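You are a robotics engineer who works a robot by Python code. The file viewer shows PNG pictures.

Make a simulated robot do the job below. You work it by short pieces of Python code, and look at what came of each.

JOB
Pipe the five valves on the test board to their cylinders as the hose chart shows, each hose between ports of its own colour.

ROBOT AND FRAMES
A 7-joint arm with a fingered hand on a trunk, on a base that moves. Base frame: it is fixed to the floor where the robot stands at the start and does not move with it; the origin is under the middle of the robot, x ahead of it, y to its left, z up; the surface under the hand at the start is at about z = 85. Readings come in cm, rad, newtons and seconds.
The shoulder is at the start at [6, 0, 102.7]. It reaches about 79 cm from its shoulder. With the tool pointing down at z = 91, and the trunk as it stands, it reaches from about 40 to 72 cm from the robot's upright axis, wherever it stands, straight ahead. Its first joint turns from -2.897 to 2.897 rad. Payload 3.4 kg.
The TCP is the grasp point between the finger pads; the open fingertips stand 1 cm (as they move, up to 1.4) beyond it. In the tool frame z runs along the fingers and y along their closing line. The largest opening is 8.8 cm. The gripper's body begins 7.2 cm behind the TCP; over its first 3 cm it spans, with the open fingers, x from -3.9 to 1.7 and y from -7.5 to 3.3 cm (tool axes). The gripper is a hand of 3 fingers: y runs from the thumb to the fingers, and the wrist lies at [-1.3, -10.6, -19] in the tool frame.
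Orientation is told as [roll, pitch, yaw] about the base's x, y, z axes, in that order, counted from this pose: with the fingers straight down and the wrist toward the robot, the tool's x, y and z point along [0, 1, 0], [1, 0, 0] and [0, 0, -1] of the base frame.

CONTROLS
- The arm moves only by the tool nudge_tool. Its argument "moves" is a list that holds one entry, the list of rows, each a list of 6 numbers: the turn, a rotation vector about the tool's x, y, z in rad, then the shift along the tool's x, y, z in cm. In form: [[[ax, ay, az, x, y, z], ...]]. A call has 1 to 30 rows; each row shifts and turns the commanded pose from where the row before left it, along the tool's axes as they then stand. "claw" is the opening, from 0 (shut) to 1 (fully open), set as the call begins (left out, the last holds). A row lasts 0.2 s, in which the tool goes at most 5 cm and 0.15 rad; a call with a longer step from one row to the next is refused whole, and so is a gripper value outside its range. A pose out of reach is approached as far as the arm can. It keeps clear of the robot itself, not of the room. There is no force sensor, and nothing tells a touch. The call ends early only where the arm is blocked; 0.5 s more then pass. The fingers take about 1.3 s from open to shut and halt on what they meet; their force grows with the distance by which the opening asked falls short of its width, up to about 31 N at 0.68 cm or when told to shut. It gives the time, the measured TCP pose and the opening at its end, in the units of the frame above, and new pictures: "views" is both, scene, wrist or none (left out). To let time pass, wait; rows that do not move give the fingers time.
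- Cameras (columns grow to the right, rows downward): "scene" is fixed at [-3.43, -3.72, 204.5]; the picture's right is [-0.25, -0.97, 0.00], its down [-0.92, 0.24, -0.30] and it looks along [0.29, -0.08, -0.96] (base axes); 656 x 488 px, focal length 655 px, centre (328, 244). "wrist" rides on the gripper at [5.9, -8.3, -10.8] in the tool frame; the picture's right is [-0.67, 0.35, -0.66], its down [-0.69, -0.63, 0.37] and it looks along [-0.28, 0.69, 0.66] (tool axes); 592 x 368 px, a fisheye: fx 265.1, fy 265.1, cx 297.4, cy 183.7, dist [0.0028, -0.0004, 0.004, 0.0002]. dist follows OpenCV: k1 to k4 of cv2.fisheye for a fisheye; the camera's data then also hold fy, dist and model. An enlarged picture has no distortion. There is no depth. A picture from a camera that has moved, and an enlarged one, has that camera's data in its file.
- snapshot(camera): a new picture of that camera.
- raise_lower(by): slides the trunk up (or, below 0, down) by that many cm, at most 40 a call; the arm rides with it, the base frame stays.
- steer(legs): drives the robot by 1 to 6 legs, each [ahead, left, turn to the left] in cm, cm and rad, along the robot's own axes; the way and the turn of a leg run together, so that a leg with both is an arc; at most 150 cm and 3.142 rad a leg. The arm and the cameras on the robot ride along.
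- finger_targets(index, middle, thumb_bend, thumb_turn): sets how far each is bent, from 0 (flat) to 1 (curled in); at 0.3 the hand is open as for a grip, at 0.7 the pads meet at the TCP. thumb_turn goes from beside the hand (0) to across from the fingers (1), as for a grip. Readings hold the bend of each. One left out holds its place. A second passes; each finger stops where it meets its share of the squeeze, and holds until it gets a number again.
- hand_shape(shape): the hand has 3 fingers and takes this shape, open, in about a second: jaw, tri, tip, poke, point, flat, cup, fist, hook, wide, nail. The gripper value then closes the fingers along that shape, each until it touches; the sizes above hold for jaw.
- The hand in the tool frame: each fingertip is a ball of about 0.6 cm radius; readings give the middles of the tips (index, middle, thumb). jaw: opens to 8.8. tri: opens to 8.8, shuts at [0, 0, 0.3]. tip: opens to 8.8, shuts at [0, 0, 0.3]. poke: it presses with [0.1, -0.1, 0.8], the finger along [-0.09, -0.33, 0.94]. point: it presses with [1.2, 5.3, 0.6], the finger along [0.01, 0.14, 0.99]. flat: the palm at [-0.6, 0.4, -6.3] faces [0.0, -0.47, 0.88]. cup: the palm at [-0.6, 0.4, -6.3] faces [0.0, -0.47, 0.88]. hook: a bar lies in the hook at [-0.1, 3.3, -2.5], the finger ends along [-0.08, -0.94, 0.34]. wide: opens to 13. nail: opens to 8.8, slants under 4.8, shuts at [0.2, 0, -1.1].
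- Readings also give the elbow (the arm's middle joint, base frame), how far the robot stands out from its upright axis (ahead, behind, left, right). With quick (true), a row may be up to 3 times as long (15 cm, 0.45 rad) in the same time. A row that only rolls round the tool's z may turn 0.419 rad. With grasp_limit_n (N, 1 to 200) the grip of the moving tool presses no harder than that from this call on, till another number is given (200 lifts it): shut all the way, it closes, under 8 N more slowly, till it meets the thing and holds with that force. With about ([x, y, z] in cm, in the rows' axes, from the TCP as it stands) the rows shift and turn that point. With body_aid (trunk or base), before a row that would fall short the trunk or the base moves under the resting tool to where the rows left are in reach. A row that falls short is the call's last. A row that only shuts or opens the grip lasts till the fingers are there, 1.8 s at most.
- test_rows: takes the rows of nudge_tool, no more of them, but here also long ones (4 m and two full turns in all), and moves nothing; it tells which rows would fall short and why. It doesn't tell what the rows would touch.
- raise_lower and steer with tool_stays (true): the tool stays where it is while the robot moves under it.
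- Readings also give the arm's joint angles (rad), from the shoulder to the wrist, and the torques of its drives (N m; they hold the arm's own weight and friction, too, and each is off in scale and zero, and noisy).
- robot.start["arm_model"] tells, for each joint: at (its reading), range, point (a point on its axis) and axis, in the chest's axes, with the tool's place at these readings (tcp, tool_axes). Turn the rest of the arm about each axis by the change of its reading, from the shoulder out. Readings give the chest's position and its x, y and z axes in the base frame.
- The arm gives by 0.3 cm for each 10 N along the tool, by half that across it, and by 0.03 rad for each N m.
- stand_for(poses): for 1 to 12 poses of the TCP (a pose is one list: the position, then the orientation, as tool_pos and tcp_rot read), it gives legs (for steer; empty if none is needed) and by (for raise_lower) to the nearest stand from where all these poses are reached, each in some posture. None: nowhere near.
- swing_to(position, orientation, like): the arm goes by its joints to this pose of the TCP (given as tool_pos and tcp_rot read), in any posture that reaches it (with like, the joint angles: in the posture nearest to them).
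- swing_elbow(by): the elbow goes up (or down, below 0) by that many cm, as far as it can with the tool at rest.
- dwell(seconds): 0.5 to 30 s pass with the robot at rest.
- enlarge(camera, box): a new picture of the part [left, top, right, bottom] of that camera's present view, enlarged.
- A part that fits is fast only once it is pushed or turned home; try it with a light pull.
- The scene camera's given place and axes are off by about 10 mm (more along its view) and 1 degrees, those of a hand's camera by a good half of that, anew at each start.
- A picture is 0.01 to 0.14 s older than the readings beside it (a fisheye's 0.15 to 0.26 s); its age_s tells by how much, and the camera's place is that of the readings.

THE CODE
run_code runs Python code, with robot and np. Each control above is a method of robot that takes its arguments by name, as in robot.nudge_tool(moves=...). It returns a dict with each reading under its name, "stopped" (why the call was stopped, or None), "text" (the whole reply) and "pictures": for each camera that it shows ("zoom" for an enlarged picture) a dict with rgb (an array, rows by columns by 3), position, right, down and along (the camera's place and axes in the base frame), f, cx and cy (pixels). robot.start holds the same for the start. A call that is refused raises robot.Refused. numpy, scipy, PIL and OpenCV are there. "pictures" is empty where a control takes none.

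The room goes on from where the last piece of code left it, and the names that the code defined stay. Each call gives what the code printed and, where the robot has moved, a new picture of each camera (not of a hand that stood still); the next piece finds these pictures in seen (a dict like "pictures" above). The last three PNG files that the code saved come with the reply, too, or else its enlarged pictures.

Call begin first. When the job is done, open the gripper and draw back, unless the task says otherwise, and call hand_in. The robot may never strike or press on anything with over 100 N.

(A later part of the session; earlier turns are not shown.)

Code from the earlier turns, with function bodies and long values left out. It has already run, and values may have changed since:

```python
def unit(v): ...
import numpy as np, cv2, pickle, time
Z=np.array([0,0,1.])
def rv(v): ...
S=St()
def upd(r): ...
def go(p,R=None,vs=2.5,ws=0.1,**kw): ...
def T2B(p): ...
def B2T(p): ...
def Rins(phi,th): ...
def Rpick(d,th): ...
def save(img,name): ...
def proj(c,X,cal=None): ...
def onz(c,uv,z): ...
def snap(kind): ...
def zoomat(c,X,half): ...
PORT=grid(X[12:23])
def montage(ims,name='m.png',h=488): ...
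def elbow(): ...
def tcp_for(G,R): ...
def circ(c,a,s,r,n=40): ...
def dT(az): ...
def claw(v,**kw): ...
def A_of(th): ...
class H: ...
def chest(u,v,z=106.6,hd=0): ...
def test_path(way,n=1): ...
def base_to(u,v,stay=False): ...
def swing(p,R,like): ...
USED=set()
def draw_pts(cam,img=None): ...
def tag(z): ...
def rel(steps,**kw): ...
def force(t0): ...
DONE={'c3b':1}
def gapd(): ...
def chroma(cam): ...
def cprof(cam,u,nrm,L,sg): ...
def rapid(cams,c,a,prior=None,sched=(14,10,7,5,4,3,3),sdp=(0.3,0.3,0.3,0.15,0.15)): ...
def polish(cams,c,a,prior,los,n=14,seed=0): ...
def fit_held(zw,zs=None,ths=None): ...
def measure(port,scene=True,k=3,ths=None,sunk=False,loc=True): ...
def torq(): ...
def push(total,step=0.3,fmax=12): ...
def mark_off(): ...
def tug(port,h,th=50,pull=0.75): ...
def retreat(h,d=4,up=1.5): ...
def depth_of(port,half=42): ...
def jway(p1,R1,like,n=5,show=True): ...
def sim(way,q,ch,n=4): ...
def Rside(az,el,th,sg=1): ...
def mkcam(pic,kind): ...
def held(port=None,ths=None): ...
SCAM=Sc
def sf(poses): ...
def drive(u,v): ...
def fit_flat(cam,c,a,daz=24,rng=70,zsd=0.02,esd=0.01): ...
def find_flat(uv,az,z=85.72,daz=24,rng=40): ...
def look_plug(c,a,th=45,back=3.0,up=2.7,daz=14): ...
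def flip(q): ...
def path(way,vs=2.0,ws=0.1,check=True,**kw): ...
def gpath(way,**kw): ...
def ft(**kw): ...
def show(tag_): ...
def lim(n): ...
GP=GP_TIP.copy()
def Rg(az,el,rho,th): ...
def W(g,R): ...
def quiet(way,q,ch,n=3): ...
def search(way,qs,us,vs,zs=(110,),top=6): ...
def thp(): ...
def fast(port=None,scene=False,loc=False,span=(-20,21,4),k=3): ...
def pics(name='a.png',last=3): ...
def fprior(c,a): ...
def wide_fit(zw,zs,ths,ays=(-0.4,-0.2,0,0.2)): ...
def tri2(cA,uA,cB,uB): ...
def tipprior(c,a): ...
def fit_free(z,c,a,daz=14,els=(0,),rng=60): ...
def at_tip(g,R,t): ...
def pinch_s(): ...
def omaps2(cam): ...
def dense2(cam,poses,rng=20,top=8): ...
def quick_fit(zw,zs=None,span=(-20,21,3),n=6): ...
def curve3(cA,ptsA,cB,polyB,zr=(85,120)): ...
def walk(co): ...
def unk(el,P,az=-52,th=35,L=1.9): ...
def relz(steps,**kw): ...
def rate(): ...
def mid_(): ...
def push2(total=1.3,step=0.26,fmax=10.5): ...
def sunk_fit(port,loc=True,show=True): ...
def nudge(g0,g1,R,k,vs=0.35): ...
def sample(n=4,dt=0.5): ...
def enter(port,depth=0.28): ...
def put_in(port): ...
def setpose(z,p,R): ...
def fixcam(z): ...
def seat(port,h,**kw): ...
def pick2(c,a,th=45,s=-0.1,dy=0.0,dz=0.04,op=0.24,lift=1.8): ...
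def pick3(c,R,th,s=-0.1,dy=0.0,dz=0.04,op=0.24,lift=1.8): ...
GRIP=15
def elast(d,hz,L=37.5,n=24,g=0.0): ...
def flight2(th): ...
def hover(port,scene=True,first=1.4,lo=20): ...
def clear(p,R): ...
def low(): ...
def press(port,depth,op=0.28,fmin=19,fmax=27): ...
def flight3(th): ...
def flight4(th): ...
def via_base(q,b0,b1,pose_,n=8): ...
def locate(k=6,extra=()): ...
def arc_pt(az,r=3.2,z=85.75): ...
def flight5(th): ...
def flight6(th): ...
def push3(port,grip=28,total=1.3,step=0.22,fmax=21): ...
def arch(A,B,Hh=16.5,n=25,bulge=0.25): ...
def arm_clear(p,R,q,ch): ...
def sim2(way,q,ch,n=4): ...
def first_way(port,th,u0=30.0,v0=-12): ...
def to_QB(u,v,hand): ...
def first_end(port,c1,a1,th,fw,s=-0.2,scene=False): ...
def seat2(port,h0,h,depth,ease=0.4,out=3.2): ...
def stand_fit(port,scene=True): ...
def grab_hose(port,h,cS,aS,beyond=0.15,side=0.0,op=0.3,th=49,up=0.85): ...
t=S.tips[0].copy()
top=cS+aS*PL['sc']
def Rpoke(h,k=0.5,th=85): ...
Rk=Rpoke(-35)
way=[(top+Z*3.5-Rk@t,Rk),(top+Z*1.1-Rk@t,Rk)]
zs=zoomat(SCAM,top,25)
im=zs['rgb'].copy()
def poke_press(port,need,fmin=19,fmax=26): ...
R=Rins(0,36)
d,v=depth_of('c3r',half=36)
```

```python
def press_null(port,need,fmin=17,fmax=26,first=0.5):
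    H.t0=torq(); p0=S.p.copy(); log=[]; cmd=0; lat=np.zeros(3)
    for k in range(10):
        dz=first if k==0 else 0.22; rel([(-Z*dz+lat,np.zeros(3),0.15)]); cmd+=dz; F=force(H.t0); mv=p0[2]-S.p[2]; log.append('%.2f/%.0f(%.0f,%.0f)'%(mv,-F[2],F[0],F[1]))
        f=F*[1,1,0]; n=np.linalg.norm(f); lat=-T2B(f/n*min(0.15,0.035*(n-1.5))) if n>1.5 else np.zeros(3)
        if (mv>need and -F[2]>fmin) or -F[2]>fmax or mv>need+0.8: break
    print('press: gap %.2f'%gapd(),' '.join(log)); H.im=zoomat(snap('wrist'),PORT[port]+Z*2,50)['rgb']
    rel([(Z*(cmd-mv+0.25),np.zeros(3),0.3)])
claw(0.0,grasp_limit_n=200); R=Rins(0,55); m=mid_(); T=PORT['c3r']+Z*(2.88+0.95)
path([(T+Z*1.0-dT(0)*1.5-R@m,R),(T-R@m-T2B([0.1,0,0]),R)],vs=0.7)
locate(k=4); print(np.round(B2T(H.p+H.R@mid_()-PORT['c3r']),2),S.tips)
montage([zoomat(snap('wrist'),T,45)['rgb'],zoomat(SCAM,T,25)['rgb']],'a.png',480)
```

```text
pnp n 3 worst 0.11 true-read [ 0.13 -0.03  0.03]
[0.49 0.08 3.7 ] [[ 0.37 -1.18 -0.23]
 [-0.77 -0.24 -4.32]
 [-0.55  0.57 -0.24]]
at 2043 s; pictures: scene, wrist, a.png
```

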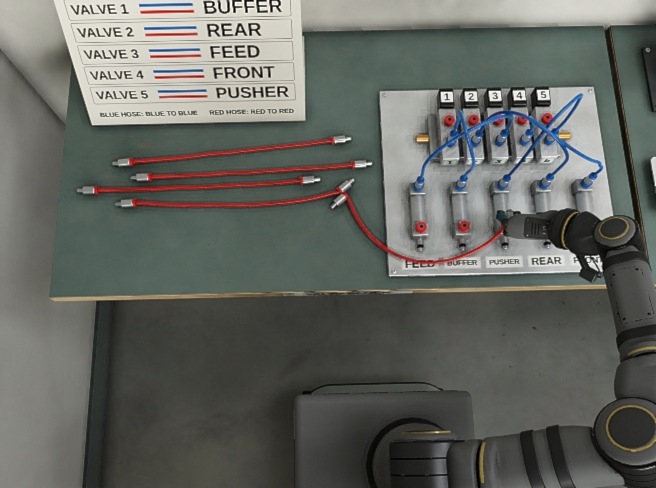

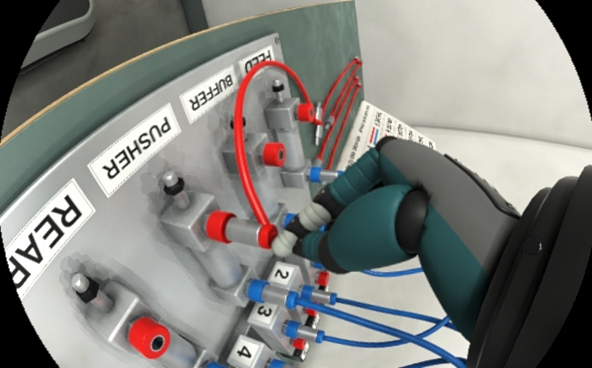

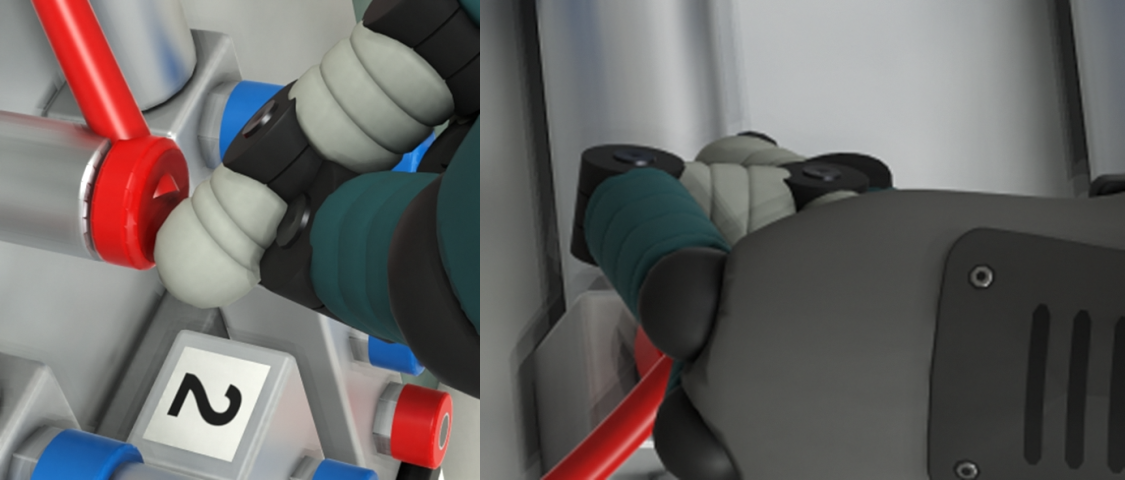

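```python
go(S.p+Z*3.0-dT(0)*1,S.R,vs=0.9); upd(robot.hand_shape(shape='poke')); t=S.tips[0].copy()
top=PORT['c3r']+Z*2.86; Rk=Rpoke(-35,k=0.9); print(B2T(Rk@unit(np.array([-0.09,-0.33,0.94]))))
path([(top+Z*3-Rk@t,Rk),(top+Z*1.0-Rk@t-T2B([0.1,0,0]),Rk)],vs=1.0,ws=0.1)
locate(k=4); e=H.p+H.R@S.tips[0]-top; print(np.round(B2T(e),2))
montage([zoomat(snap('wrist'),top,45)['rgb'],zoomat(SCAM,top,25)['rgb']],'a.png',480)
```

```text
[ 0.126 -0.127 -0.984]
  pnp n 2 worst 0.01 true-read [0.11 0.02 0.11]
[-0.07 -0.21  1.09]
at 2049 s; pictures: scene, wrist, a.png
```

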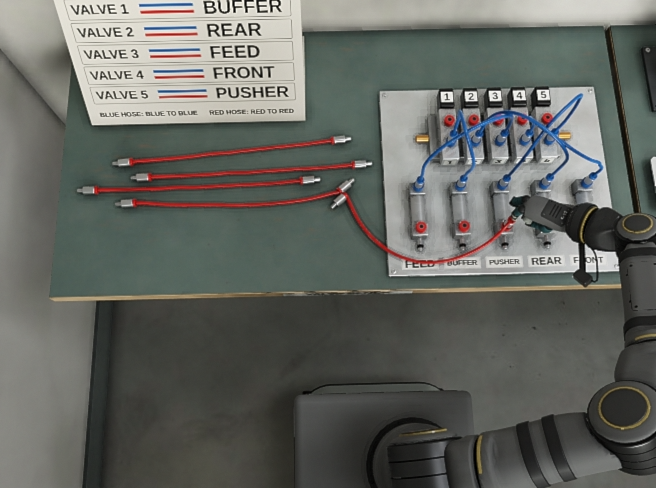

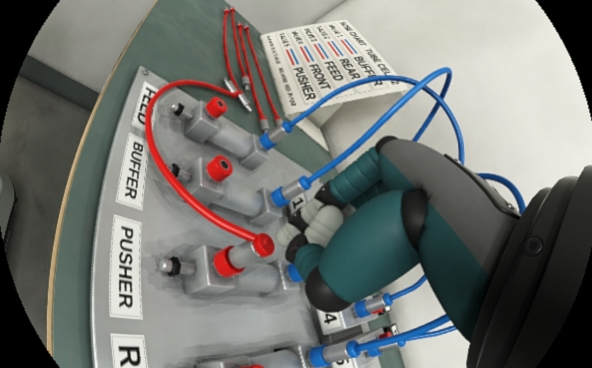

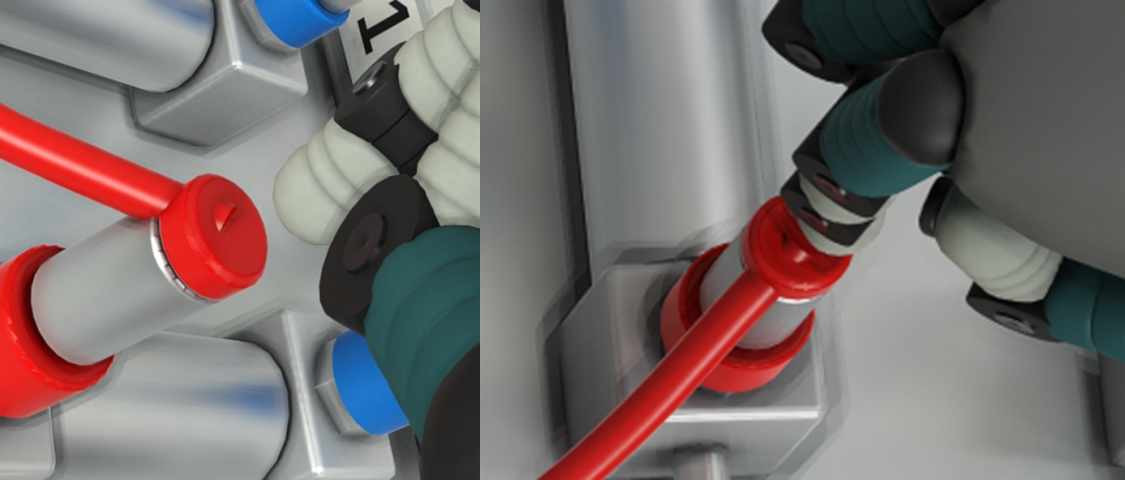

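```python
rel([(T2B([0.03,0.17,0]),np.zeros(3),0.2)])
press_null('c3r',0.5+0.15,fmin=20,fmax=27,first=0.6); im1=H.im
go(S.p+Z*2.5-dT(0)*2,S.R,vs=0.9); upd(robot.hand_shape(shape='tip')); claw(0.5)
R=Rins(0,36); path([(tcp_for(PORT['c3r']+Z*4.5-dT(0)*3.5,R),R)],vs=1.2)
locate(k=4); d,v=depth_of('c3r',half=36); print(d,v); montage([im1,H.seat],'a.png',520)
```

```text
press: gap 3.66 0.44/1(-0,0) 0.51/3(-1,-0) 0.51/8(2,0) 0.67/12(2,0) 0.69/13(-1,1) 0.69/18(-1,-1) 0.70/22(-2,-2)
  pnp n 2 worst 0.03 true-read [ 0.25 -0.15  0.17]
1.1840836936840304 0.4853093206024929
at 2063 s; pictures: scene, wrist, a.png
```

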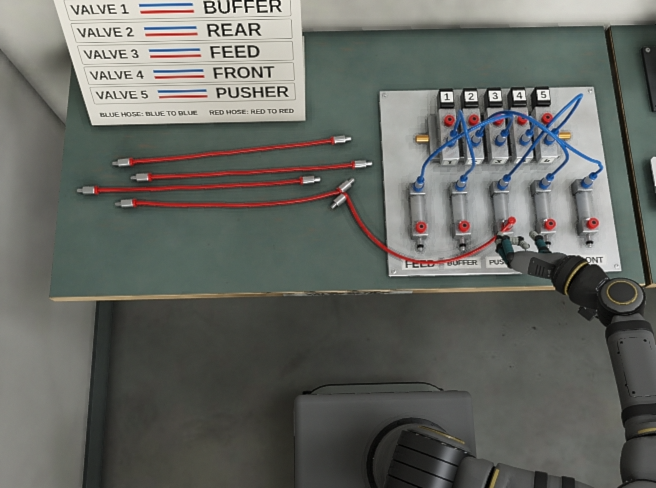

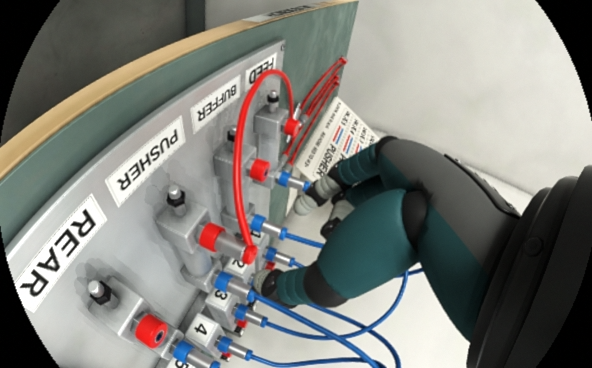

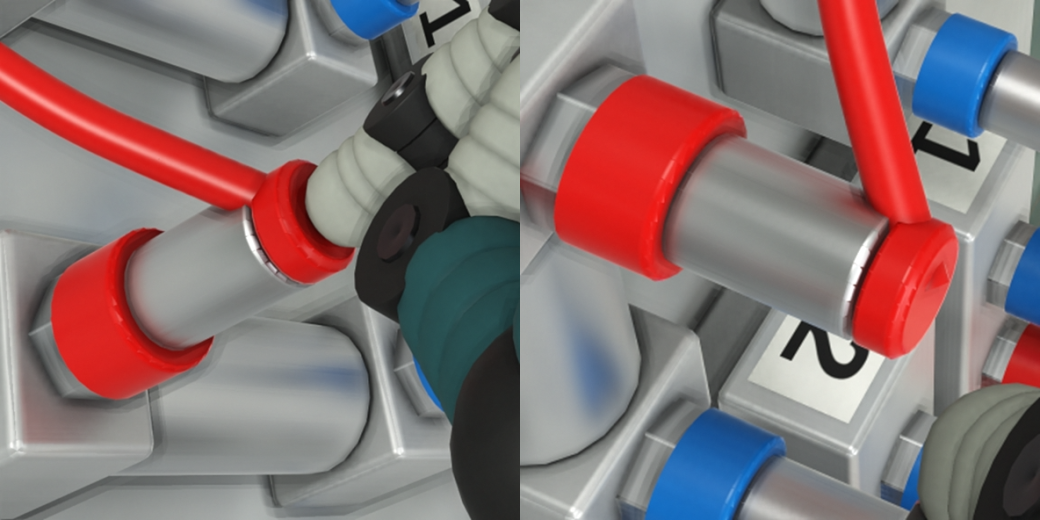

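```python
USED.add('c3r'); DONE['c3r']=d; BUSY=set()
go(S.p+Z*5-dT(0)*4,S.R,vs=1.5)
sc=snap('scene'); z=zoomat(sc,T2B([35,-18,87]),100); save(z['rgb'],'a.png')
z2=zoomat(sc,T2B([40,-8,86]),35); save(z2['rgb'],'b.png')
```

```text
at 2064 s; pictures: scene, wrist, a.png, b.png
```

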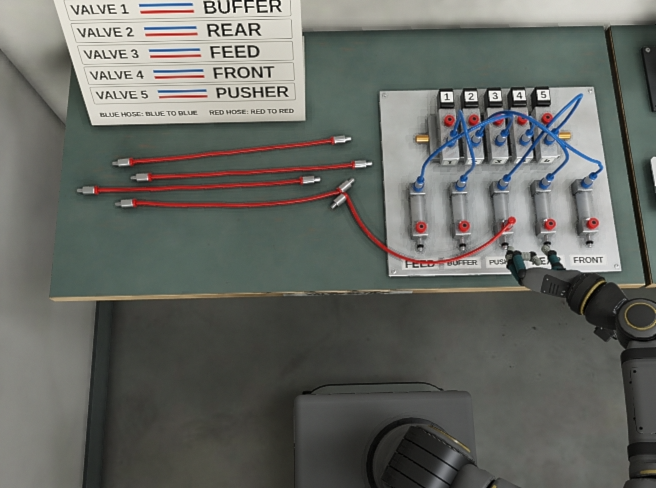

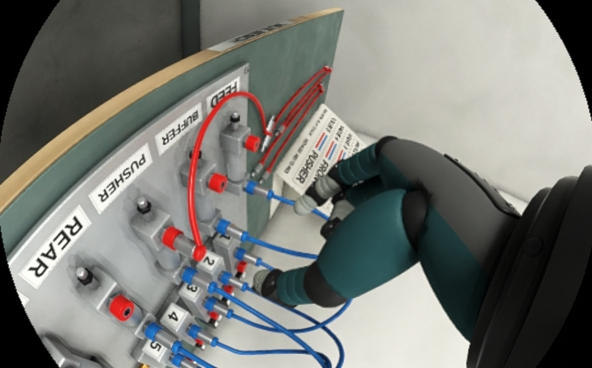

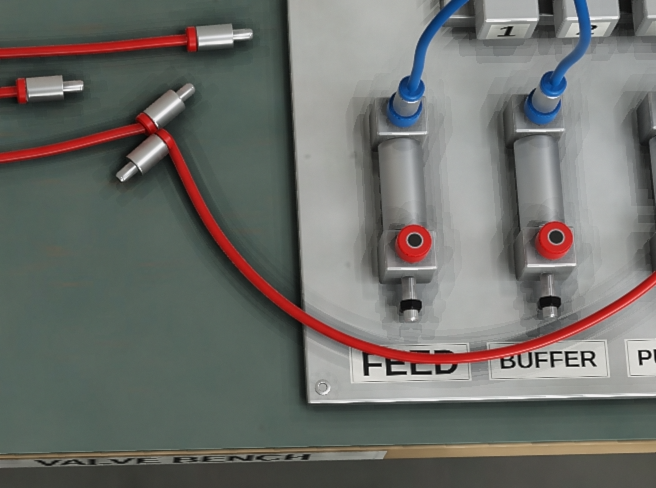

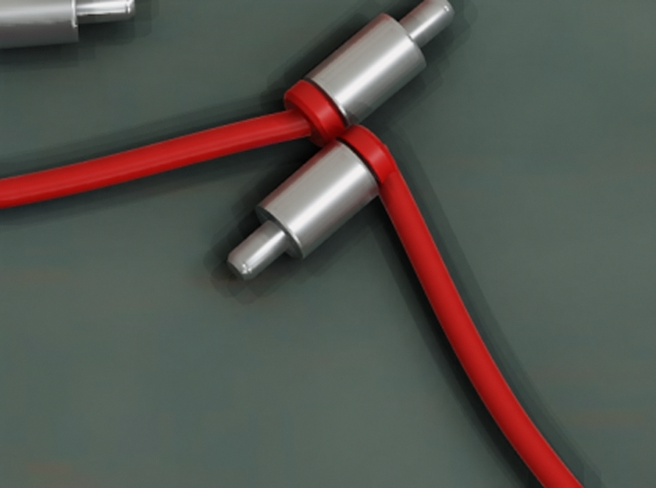

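```python
def to_QA(u,v,hv,az=110,th=20,like=(0.3,0.4,0.2,1.8,0.6,1.0,-0.8)):
    b=B2T(S.cp); back=min(b[0]-(B2T(S.p)[0]-12),-30)
    drive(back,b[1]); drive(back,v); b=B2T(S.cp)
    if S.p[2]<103: go(np.r_[S.p[:2],104],S.R)
    swing(T2B([b[0]+46,hv,105]),Rg(az,0,0,th),list(like)); drive(u,v)
H.col='r'; c,a,zs,v=find_flat(B2T(onz(z2,(322,197),85.72))[:2],138)
s0=mkcam(robot.start['pictures']['scene'],'scene'); print('r5 length',np.linalg.norm(onz(s0,(129,268),85.72)-onz(s0,(358,262),85.72)))
claw(0.22,grasp_limit_n=200); to_QA(-14,-14,-6,az=135,th=15); print(B2T(S.p))
th=15; path([(tcp_for(c+Z*8,Rpick(a,th)),Rpick(a,th))],vs=2.2)
c1,a1,v=look_plug(c,a,th,back=2,up=2.7); save(H.look,'a.png')
```

```text
plug [40.981 -7.806 85.72 ] az 131.0 score 0.58
r5 length 42.33233858960991
swing q [ 0.429  0.204  0.354  1.894  0.74   0.925 -1.204] elbow [-15.689 -16.515 135.05 ]
[ 32.034  -6.17  105.12 ]
wrist fit [41.061 -7.909 85.724] az 131.2 score 0.70 shift [ 0.081 -0.103  0.005]
at 2079 s; pictures: scene, wrist, a.png
```

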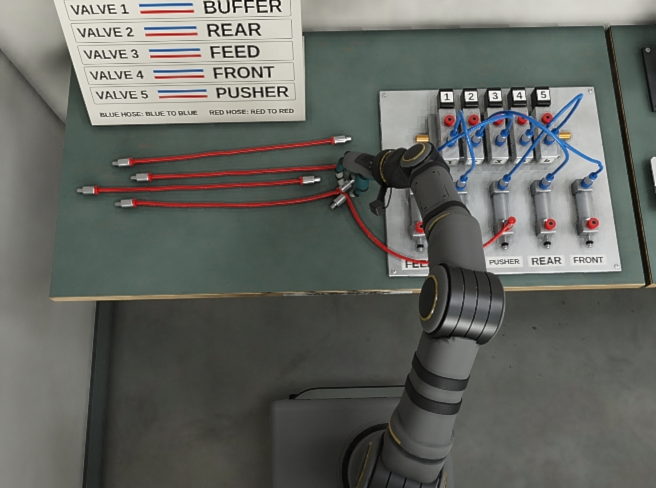

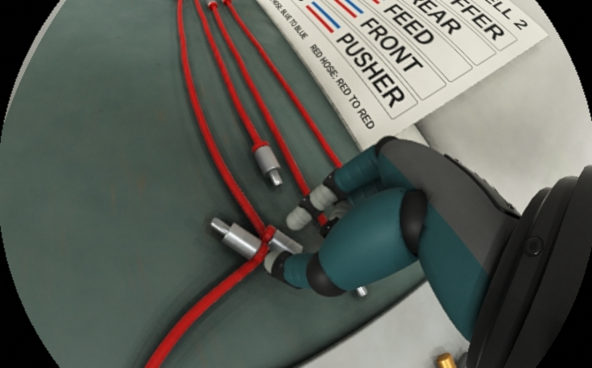

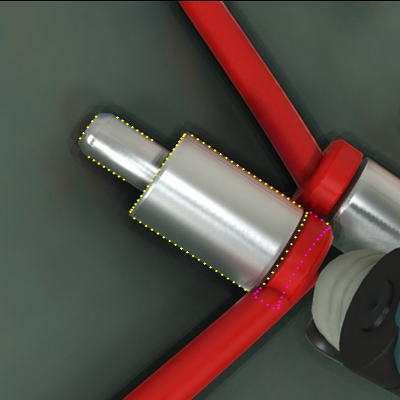

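```python
R=Rpick(a1,th); claw(0.23,grasp_limit_n=200)
G=c1+0.25*a1+Z*0.04
path([(tcp_for(G+1.6*a1+Z*2,R),R),(tcp_for(G+1.6*a1,R),R)],vs=0.8); go(tcp_for(G,R),R,vs=0.35); print(np.round(B2T(S.p-tcp_for(G,R)),2),S.tips)
claw(0,grasp_limit_n=6); d0=gapd(); go(S.p+Z*1.3,R,vs=0.9); print(d0,gapd(),mid_())
if gapd()>1.7:
    claw(0,grasp_limit_n=12)
    path([W((36,-4,87.5),Rg(110,0,0,th)),W((31.5,-0.2,87),Rg(94,0,0,th))],vs=1.2,ws=0.08); print(gapd())
    save(zoomat(SCAM,T2B([33,-15,88]),130)['rgb'],'a.png')
```

```text
[-0.12 -0.15  0.03] [[-0.01  1.65  0.39]
 [-0.72 -0.25 -3.88]
 [-0.01 -1.68  0.29]]
2.1918257229989795 2.2992607507631666 [-0.005 -0.175  0.28 ]
2.1829796151132514
at 2088 s; pictures: scene, wrist, a.png
```

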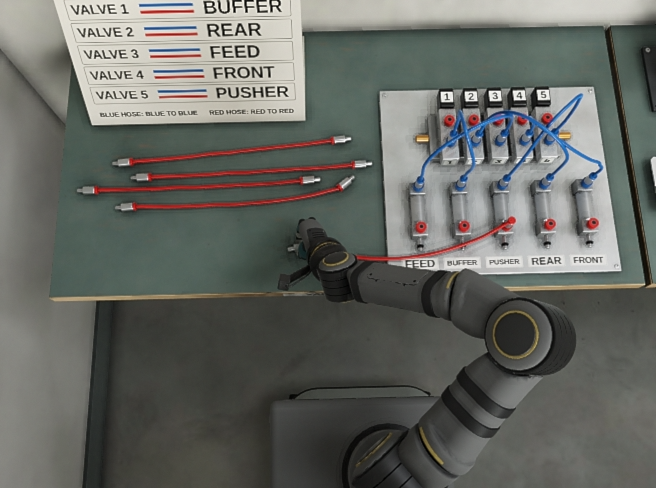

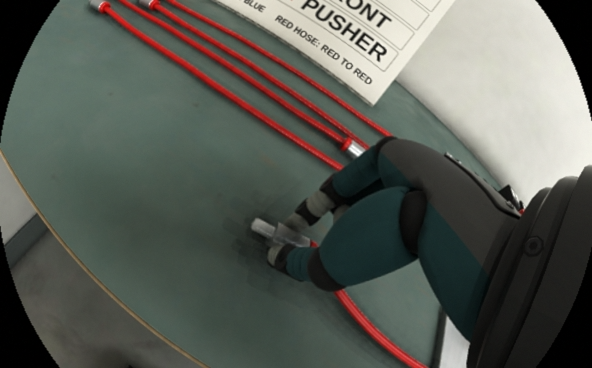

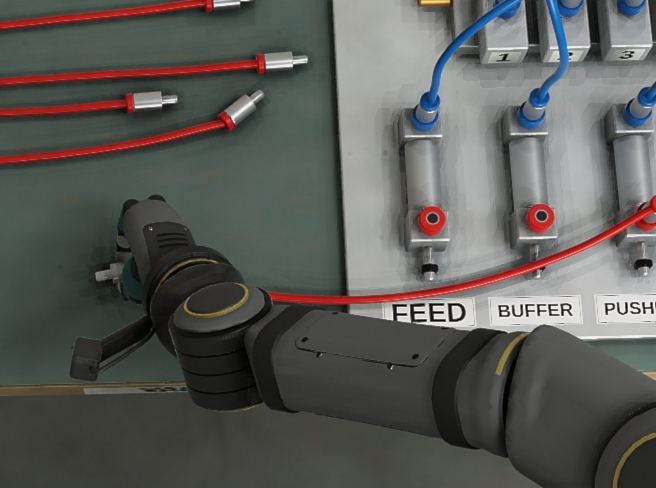

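```python
def circ_way(port,az,eps,r=40.0,lead=12,th=15):
    C=B2T(PORT[port])+[0,0,2.71]; out=[]
    for e in eps:
        d=np.array([np.cos(np.radians(az))*np.cos(np.radians(e)),np.sin(np.radians(az))*np.cos(np.radians(e)),np.sin(np.radians(e))])
        out.append(W(C+r*d,Rg(az,min(e+lead,89),0,th)))
    return out
up=circ_way('c3r',92,(0,15,30,45,60,75,88),r=39.7)
down=[W((33.5,-28,130),Rg(92,62,0,th)),W((33,-18,121),Rg(92,25,0,th)),W((32.5,-11,108),Rg(92,-5,0,th)),W((32,-6.5,96),Rg(93,-15,0,th)),W((31.7,-4,86.6),Rg(94,-3,0,th))]
b0=B2T(S.cp)
for b in [(-14,-14,110),(-14,-25,110),(-18,-25,110),(-18,-35,110),(-14,-35,110)]:
    q=via_base(S.q.copy(),b0,b,(S.p,S.R),n=4)
    if q is not None: r=quiet([(S.p,S.R)]+up+down,q,chest(*b)); print(b,round(r[0],2),round(r[1],2),round(r[2]),np.round(q,2),np.round(r[4],2))
```

```text
(-14, -14, 110) 0.03 0.26 124 [ 0.87  0.96  1.16  2.28  0.91 -0.58 -1.21] [ 2.06 -0.74  2.16  2.29  2.19  0.64 -1.62]
(-14, -25, 110) 0.0 0.19 106 [ 0.48  1.07  1.16  2.1   1.   -0.8  -1.12] [ 0.56  1.01  1.14  2.15  1.   -0.77 -1.17]
(-18, -25, 110) 0.0 0.19 107 [ 0.43  1.08  1.11  1.95  1.08 -0.72 -1.25] [ 0.55  1.11  1.15  1.99  1.06 -0.75 -1.35]
(-18, -35, 110) 0.0 0.25 107 [ 0.1   1.19  1.11  1.67  1.16 -0.85 -1.27] [ 0.16  1.11  1.05  1.75  1.19 -0.81 -1.28]
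(-14, -35, 110) 0.0 0.24 106 [ 0.12  1.17  1.14  1.82  1.09 -0.93 -1.14] [ 0.14  1.01  1.02  1.9   1.15 -0.81 -1.11]
at 2088 s; pictures: none, as the robot has not moved
```

```python
base_to(-18,-30,stay=True); upd(robot.swing_elbow(by=5)); print(gapd(),S.q,elbow())
q=sim([(S.p,S.R)]+up+down,S.q,(S.cp,S.cR)); print(test_path(up+down))
```

```text
2.1829796151132514 [ 0.126  0.962  0.895  1.819  1.187 -0.618 -1.115] [ 10.652 -29.946 123.71 ]
[31.541 -0.203 87.27 ] q [ 0.123  0.953  0.89   1.822  1.189 -0.612 -1.113] err 0.00 elbow [ 10.78  -30.025 123.675] wrist [ 21.386  -7.132 105.238]
[32.517  1.633 93.572] q [ 0.237  0.867  1.001  1.837  1.253 -0.484 -1.058] err 0.00 elbow [  9.284 -32.043 125.792] wrist [ 22.274  -8.475 109.909]
[ 32.566   0.229 103.798] q [ 0.536  0.674  1.195  1.924  1.523 -0.219 -1.153] err 0.00 elbow [  4.59  -35.948 129.918] wrist [ 22.458 -13.772 117.056]
[ 32.706  -3.773 113.313] q [ 0.948  0.932  1.638  1.957  1.871 -0.289 -1.592] err 0.00 elbow [  3.017 -44.753 126.085] wrist [ 22.702 -20.737 122.591]
[ 32.927 -10.099 121.467] q [ 1.107  1.316  1.922  1.935  1.988 -0.472 -1.811] err 0.00 elbow [  2.131 -50.724 118.065] wrist [ 22.988 -28.898 126.132]
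[ 33.214 -18.319 127.705] q [ 1.167  1.598  2.113  1.859  2.135 -0.611 -1.967] err 0.00 elbow [  1.051 -52.718 111.439] wrist [ 23.295 -37.696 127.439]
[ 33.548 -27.872 131.601] q [ 1.199  1.783  2.247  1.734  2.32  -0.712 -2.096] err 0.00 elbow [  0.018 -53.051 106.989] wrist [ 23.604 -46.533 126.423]
[ 33.858 -36.753 132.921] q [ 1.208  1.771  2.338  1.479  2.459 -0.938 -2.234] err 0.00 elbow [ -0.373 -53.319 107.531] wrist [ 23.908 -55.223 127.108]
[ 33.509 -28.272 130.022] q [ 1.208  1.528  2.244  1.557  2.294 -1.004 -2.232] err 0.00 elbow [ -0.177 -53.171 113.605] wrist [ 23.584 -47.407 133.064]
[ 33.007 -18.204 121.181] q [ 1.122  1.184  2.065  1.722  2.015 -1.046 -2.134] err 0.00 elbow [  1.035 -49.747 121.704] wrist [ 22.886 -31.731 134.911]
[ 32.503 -11.086 108.259] q [ 0.8    0.88   1.687  1.844  1.732 -1.046 -1.897] err 0.00 elbow [  4.385 -41.741 127.251] wrist [ 22.079 -15.99  126.732]
[32.002 -6.54  96.27 ] q [ 0.397  0.91   1.278  1.852  1.468 -1.018 -1.629] err 0.00 elbow [  8.932 -35.048 125.554] wrist [ 21.493  -8.355 115.251]
[31.707 -4.095 86.856] q [ 0.351  1.103  1.092  1.891  1.103 -0.78  -1.282] err 0.00 elbow [ 11.674 -35.269 120.699] wrist [ 21.504 -10.003 105.159]
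True
at 2093 s; pictures: scene, wrist
```

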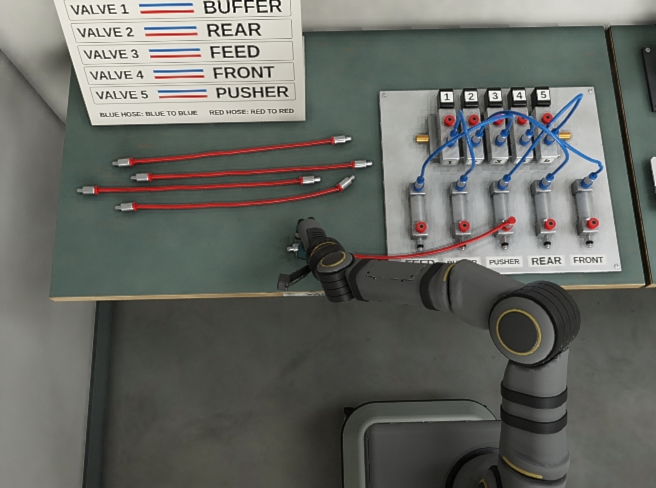

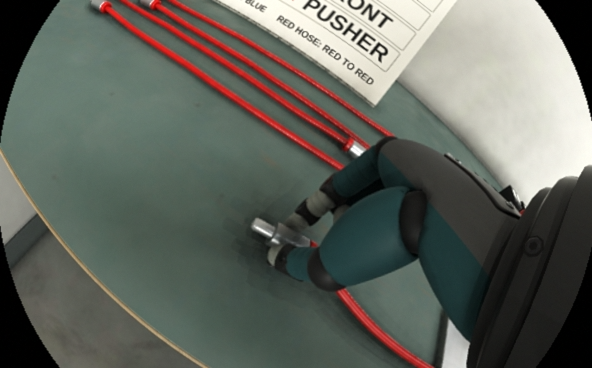

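```python
claw(0,grasp_limit_n=GRIP); up=circ_way('c3r',92,(0,15,30,45,60,75,88),r=39.2)
path(up[:3],vs=1.8,ws=0.1,check=False); print(gapd())
if gapd()>1.8:
    path(up[3:],vs=2.0,ws=0.1,check=False); print(gapd())
    H.c=GP-0.25*A_of(15); H.a=A_of(15); H.log=[]; fast(span=(-16,17,4)); pinch_s()
    montage([zoomat(SCAM,PORT['c3r']+Z*6,45)['rgb'],draw_pts(H.zw)],'a.png',480)
```

```text
0.684324484437025
at 2097 s; pictures: scene, wrist
```

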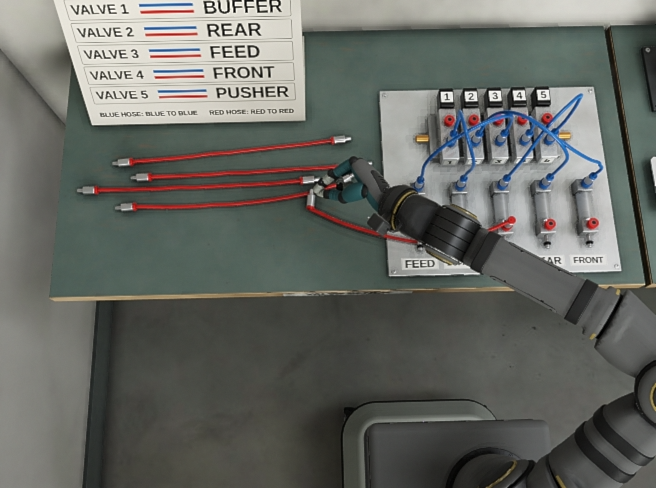

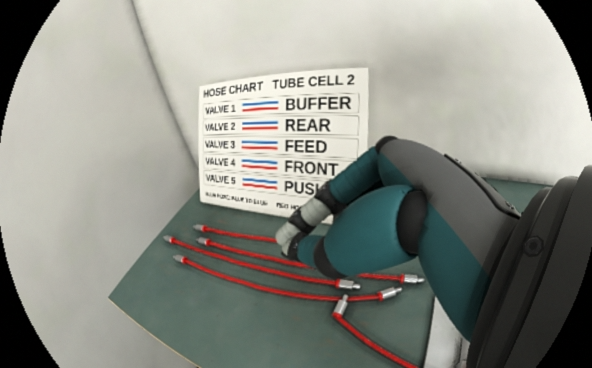

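```python
claw(0.26,grasp_limit_n=200)
path([W((26,12,108),Rg(92,10,0,15))],vs=2.5); drive(-26,-10)
sc=snap('scene'); z=zoomat(sc,T2B([35,-18,87]),125); save(z['rgb'],'a.png')
save(zoomat(sc,T2B([31,-28,88]),55)['rgb'],'b.png')
```

```text
at 2102 s; pictures: scene, wrist, a.png, b.png
```

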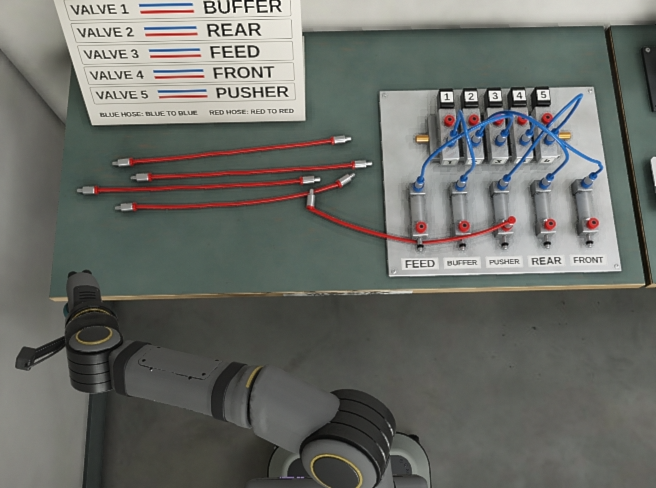

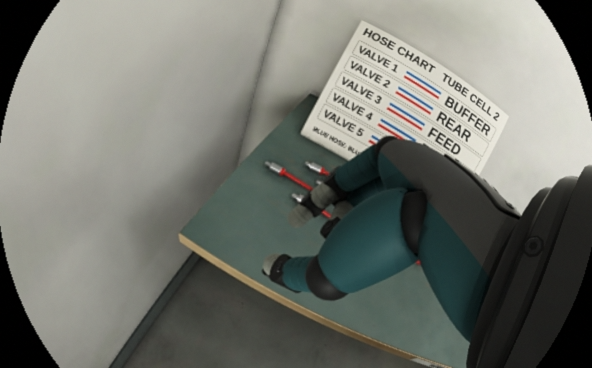

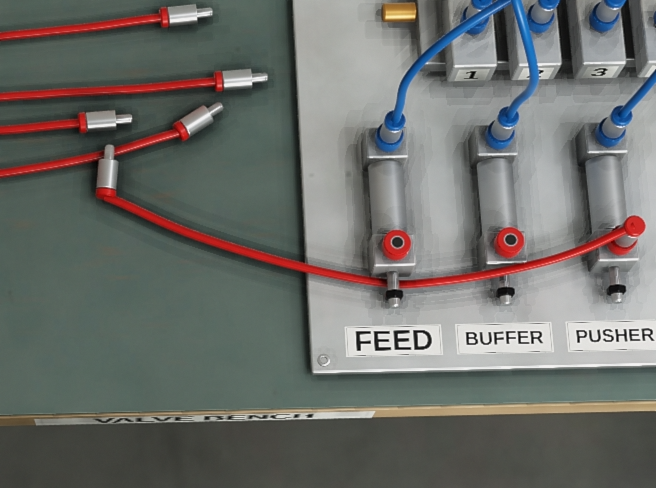

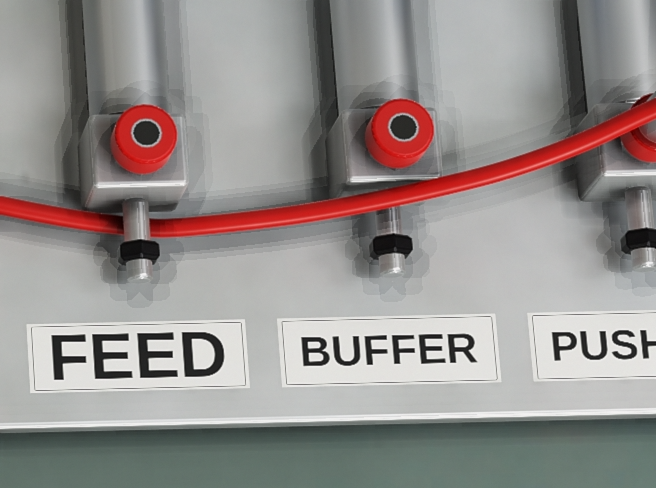

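```python
z=zoomat(sc,T2B([31,-28,88]),55); print([np.round(B2T(onz(z,(265,217),h)),1).tolist() for h in (87,88,89)],'rod end',np.round(B2T(onz(z,(140,275),87.8)),1))
upd(robot.hand_shape(shape='poke')); t=S.tips[0].copy(); Rv=Rg(90,0,0,0)
way=[at_tip((24,-10,104),Rv,t)]; path(way,vs=2.5); drive(-16,-22); print(B2T(S.p))
way=[at_tip((33.2,-26.2,96),Rv,t),at_tip((33.2,-26.2,87.7),Rv,t),at_tip((26.2,-26,87.5),Rv,t)]
q=sim2([(S.p,S.R)]+way,S.q,(S.cp,S.cR)); path(way[:1],vs=2); path([at_tip((33.2,-26.2,90.5),Rv,t)],vs=1)
save(zoomat(snap('wrist'),T2B([31.5,-26,88]),80)['rgb'],'a.png')
```

```text
[[32.2, -26.4, 87.0], [31.9, -26.2, 88.0], [31.6, -26.0, 89.0]] rod end [ 30.2 -22.2  87.8]
[ 33.307 -22.376 104.53 ]
[ 33.3 -22.4 104.5] q [ 1.4   0.82  1.72  2.07  1.8  -0.86 -2.26] err 0.00 fore 9.0 hand 6.1 chart 9.0
[ 32.6 -26.3  96.4] q [ 1.42  0.9   1.49  2.18  1.54 -0.68 -2.16] err 0.00 fore 9.0 hand 5.7 chart 9.0
[ 32.6 -26.3  88.1] q [ 1.25  0.98  1.19  2.18  1.13 -0.59 -1.85] err 0.00 fore 9.0 hand 6.2 chart 9.0
[ 25.6 -26.1  87.9] q [ 1.46  0.89  1.26  2.47  0.95 -0.58 -1.66] err 0.00 fore 9.0 hand 8.1 chart 9.0
at 2113 s; pictures: scene, wrist, a.png
```

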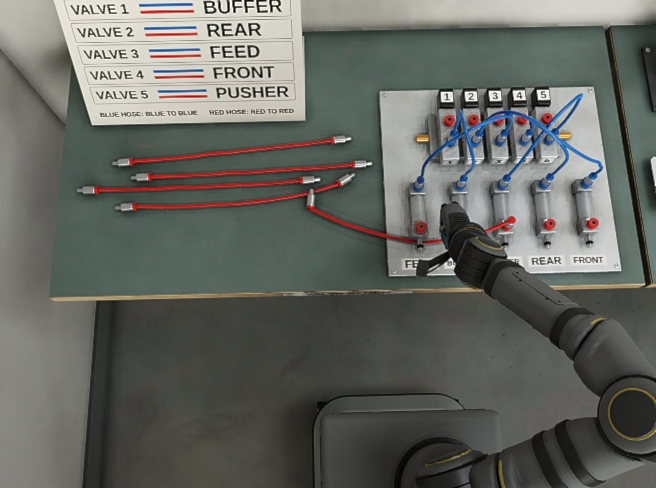

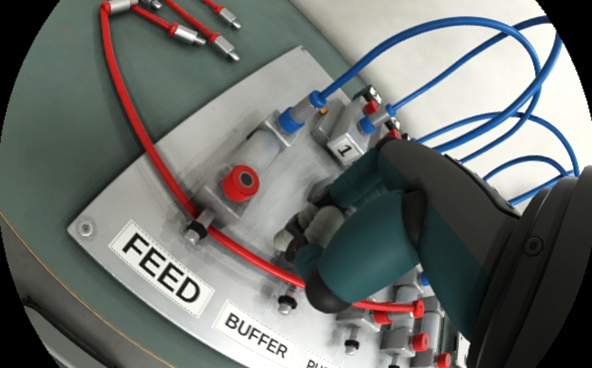

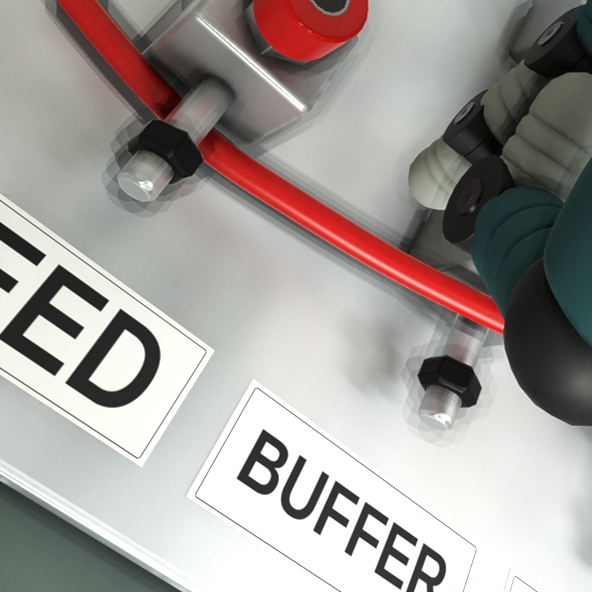

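```python
path([at_tip((34,-24,94),Rv,t),at_tip((34.9,-19.3,94),Rv,t),at_tip((34.9,-19.3,87.6),Rv,t)],vs=1.0)
t0=torq(); H.p,H.R=S.p.copy(),S.R.copy()
for k in range(6):
    rel([(-Z*0.2,np.zeros(3),0.15)]); F=force(t0); zt=(S.p+S.R@S.tips[0])[2]; print('%.2f %.1f'%(zt,F[2]))
    if F[2]<-3: break
zb=zt; save(zoomat(snap('wrist'),T2B([32.5,-21,87]),70)['rgb'],'a.png')
```

```text
87.63 -0.8
87.53 0.2
87.15 -0.2
87.14 -0.2
86.74 -0.6
86.63 0.5
at 2121 s; pictures: scene, wrist, a.png
```

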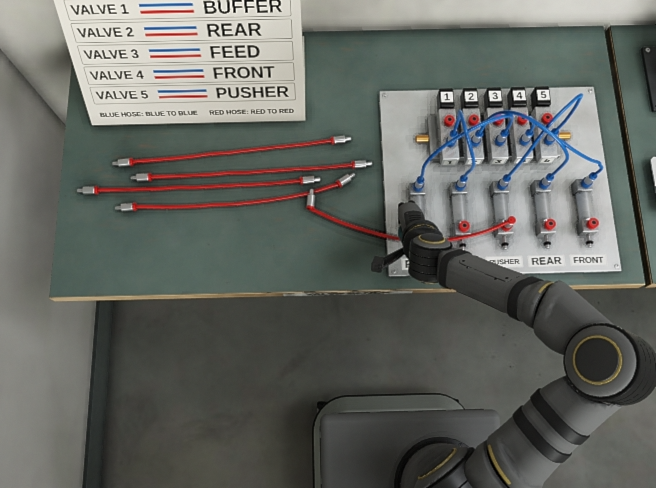

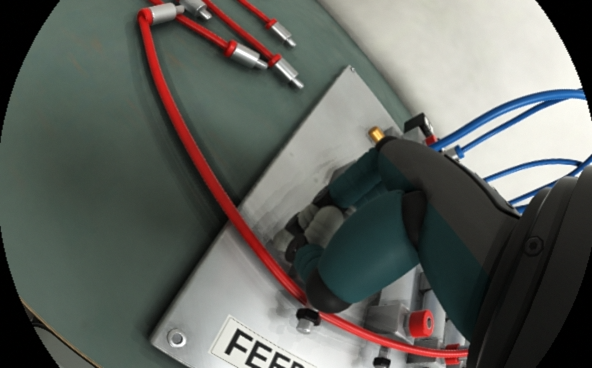

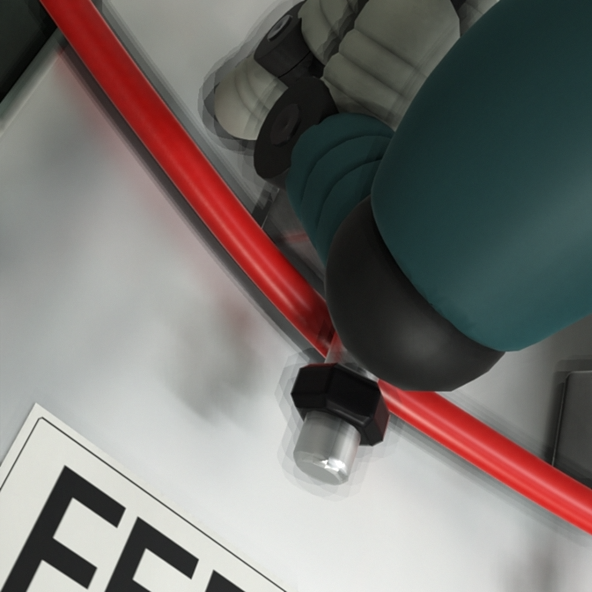

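```python
t0=torq()
for k in range(5):
    rel([(T2B([-1.5,0,0]),np.zeros(3),0.4)]); F=force(t0); print(np.round(B2T(S.p+S.R@S.tips[0]),2),np.round(F,1))
    if np.linalg.norm(F)>7: break
save(zoomat(snap('wrist'),T2B([30,-22,87]),90)['rgb'],'a.png')
```

```text
[ 32.48 -19.05  86.61] [-0.7 -0.9  1. ]
[ 31.11 -19.2   86.56] [-0.8  0.  -0.4]
[ 29.69 -19.29  86.63] [-0.6  0.5 -2.6]
[ 28.5  -19.41  86.57] [-0.7  1.8 -3.2]
[ 26.96 -19.22  86.49] [ 1.5  2.2 -5.7]
at 2128 s; pictures: scene, wrist, a.png
```

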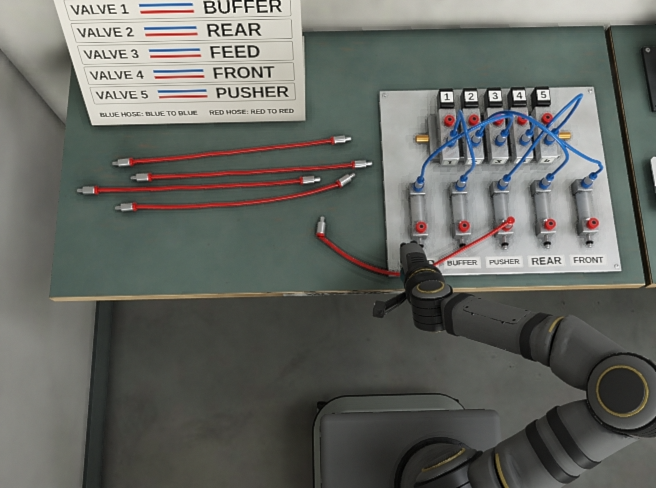

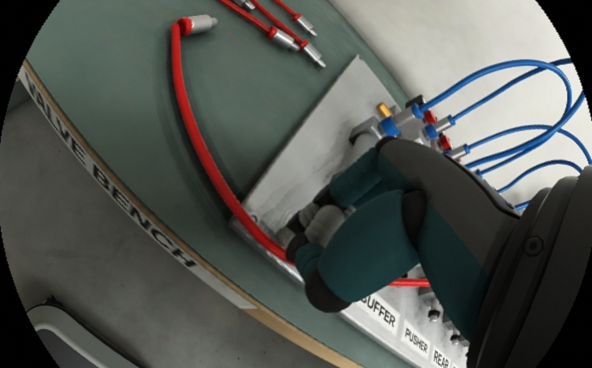

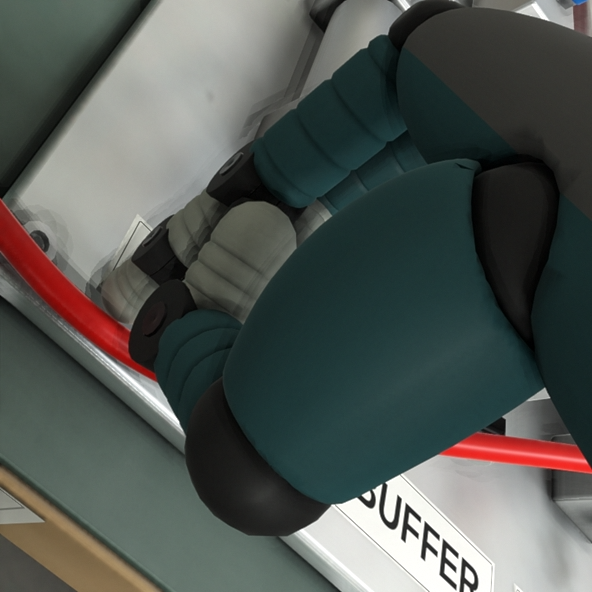

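```python
go(S.p+T2B([0.5,0,1.5]),S.R,vs=0.5); go(S.p+Z*7,S.R,vs=1.5); upd(robot.hand_shape(shape='tip')); claw(0.26,grasp_limit_n=200)
path([W((30,-44,102),Rg(90,0,0,20))],vs=2.2)
sc=snap('scene'); zs=zoomat(sc,T2B([32,-24,88]),90); save(zs['rgb'],'a.png')
Wc=snap('wrist'); save(cv2.resize(Wc['rgb'],None,fx=2,fy=2,interpolation=cv2.INTER_CUBIC),'b.png')
```

```text
at 2136 s; pictures: scene, wrist, a.png, b.png
```

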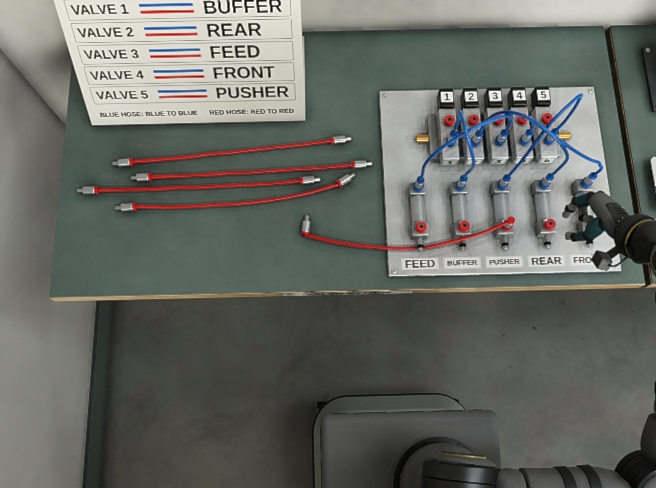

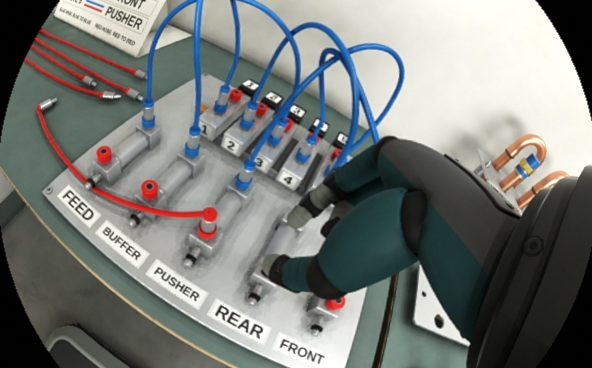

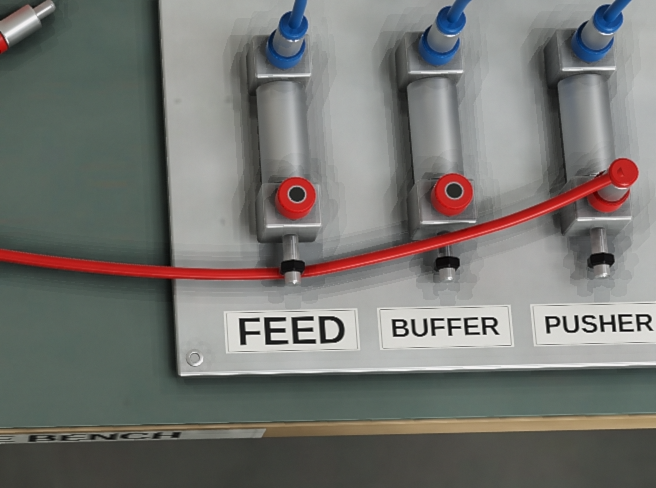

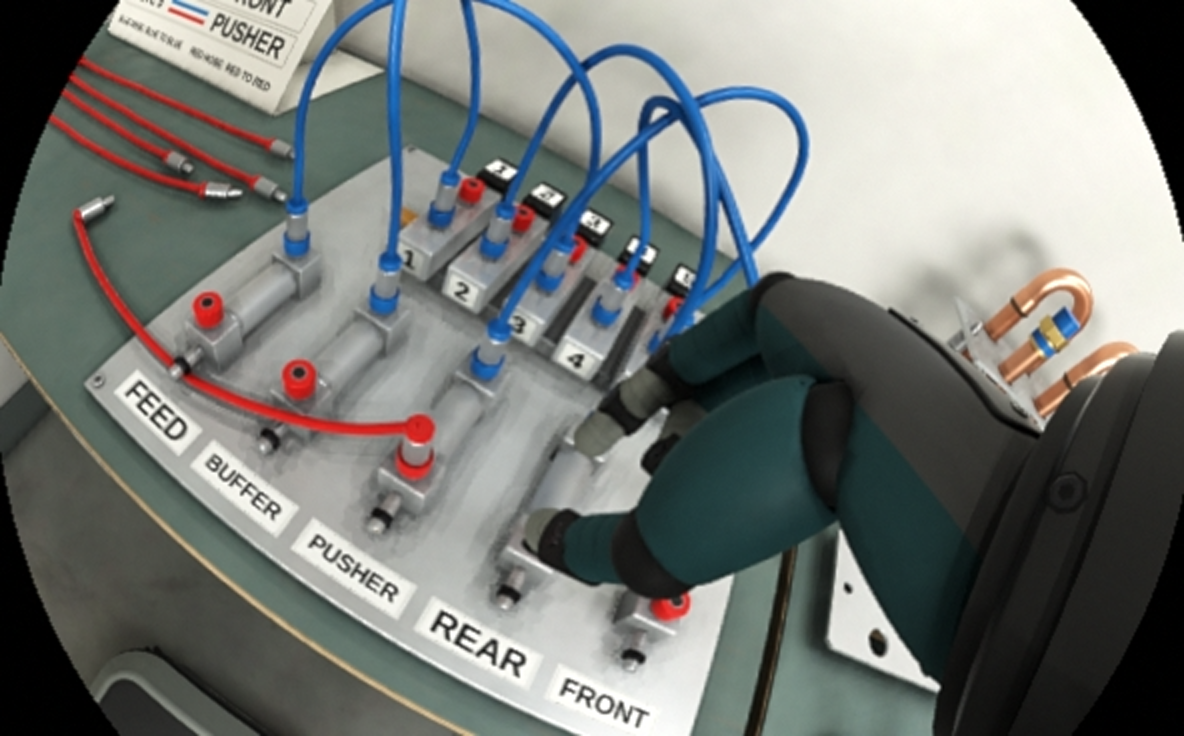

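```python
polyW=np.array([(80,240),(105,290),(140,335),(180,375),(220,397),(262,412),(310,423),(360,428),(405,429)])/2
curve3(zs,[(215,274),(330,267),(370,260),(410,250),(500,222),(550,205),(590,187)],Wc,polyW,zr=(85,96))
```

```text
(215, 274) [([30.7, -18.3, 87.9], 2)]
(330, 267) [([28.5, -22.8, 95.8], 1), ([31.1, -24.3, 87.2], 3)]
(370, 260) [([31.2, -26.2, 87.8], 4)]
(410, 250) [([31.5, -28.1, 88.5], 4)]
(500, 222) [([32.3, -32.3, 90.3], 6)]
(550, 205) [([32.7, -34.5, 91.7], 6)]
(590, 187) [([33.4, -36.3, 92.5], 7)]
at 2136 s; pictures: none, as the robot has not moved
```

```python
Rv=Rg(96,-12,0,0); claw(0.18,grasp_limit_n=200); Hh_=(31.15,-26.2,87.6)
path([W((31.2,-28,97),Rv),W((31.15,-26.2,91),Rv)],vs=2); path([W(Hh_,Rv)],vs=0.6)
claw(0,grasp_limit_n=6); print('gap %.2f'%gapd(),mid_()); im1=zoomat(snap('wrist'),T2B(Hh_),60)['rgb']
if gapd()>1.15:
    t0=torq(); path([W((26.8,-26,87.5),Rv)],vs=0.6); print(np.round(force(t0),1),'gap %.2f'%gapd()); im2=zoomat(snap('wrist'),T2B([29,-23,87]),80)['rgb']
    montage([im1,im2],'a.png',480)
else: save(im1,'a.png')
```

```text
gap 1.35 [0.035 0.075 0.44 ]
[ 0.4  0.6 -0.9] gap 0.66
at 2146 s; pictures: scene, wrist, a.png
```

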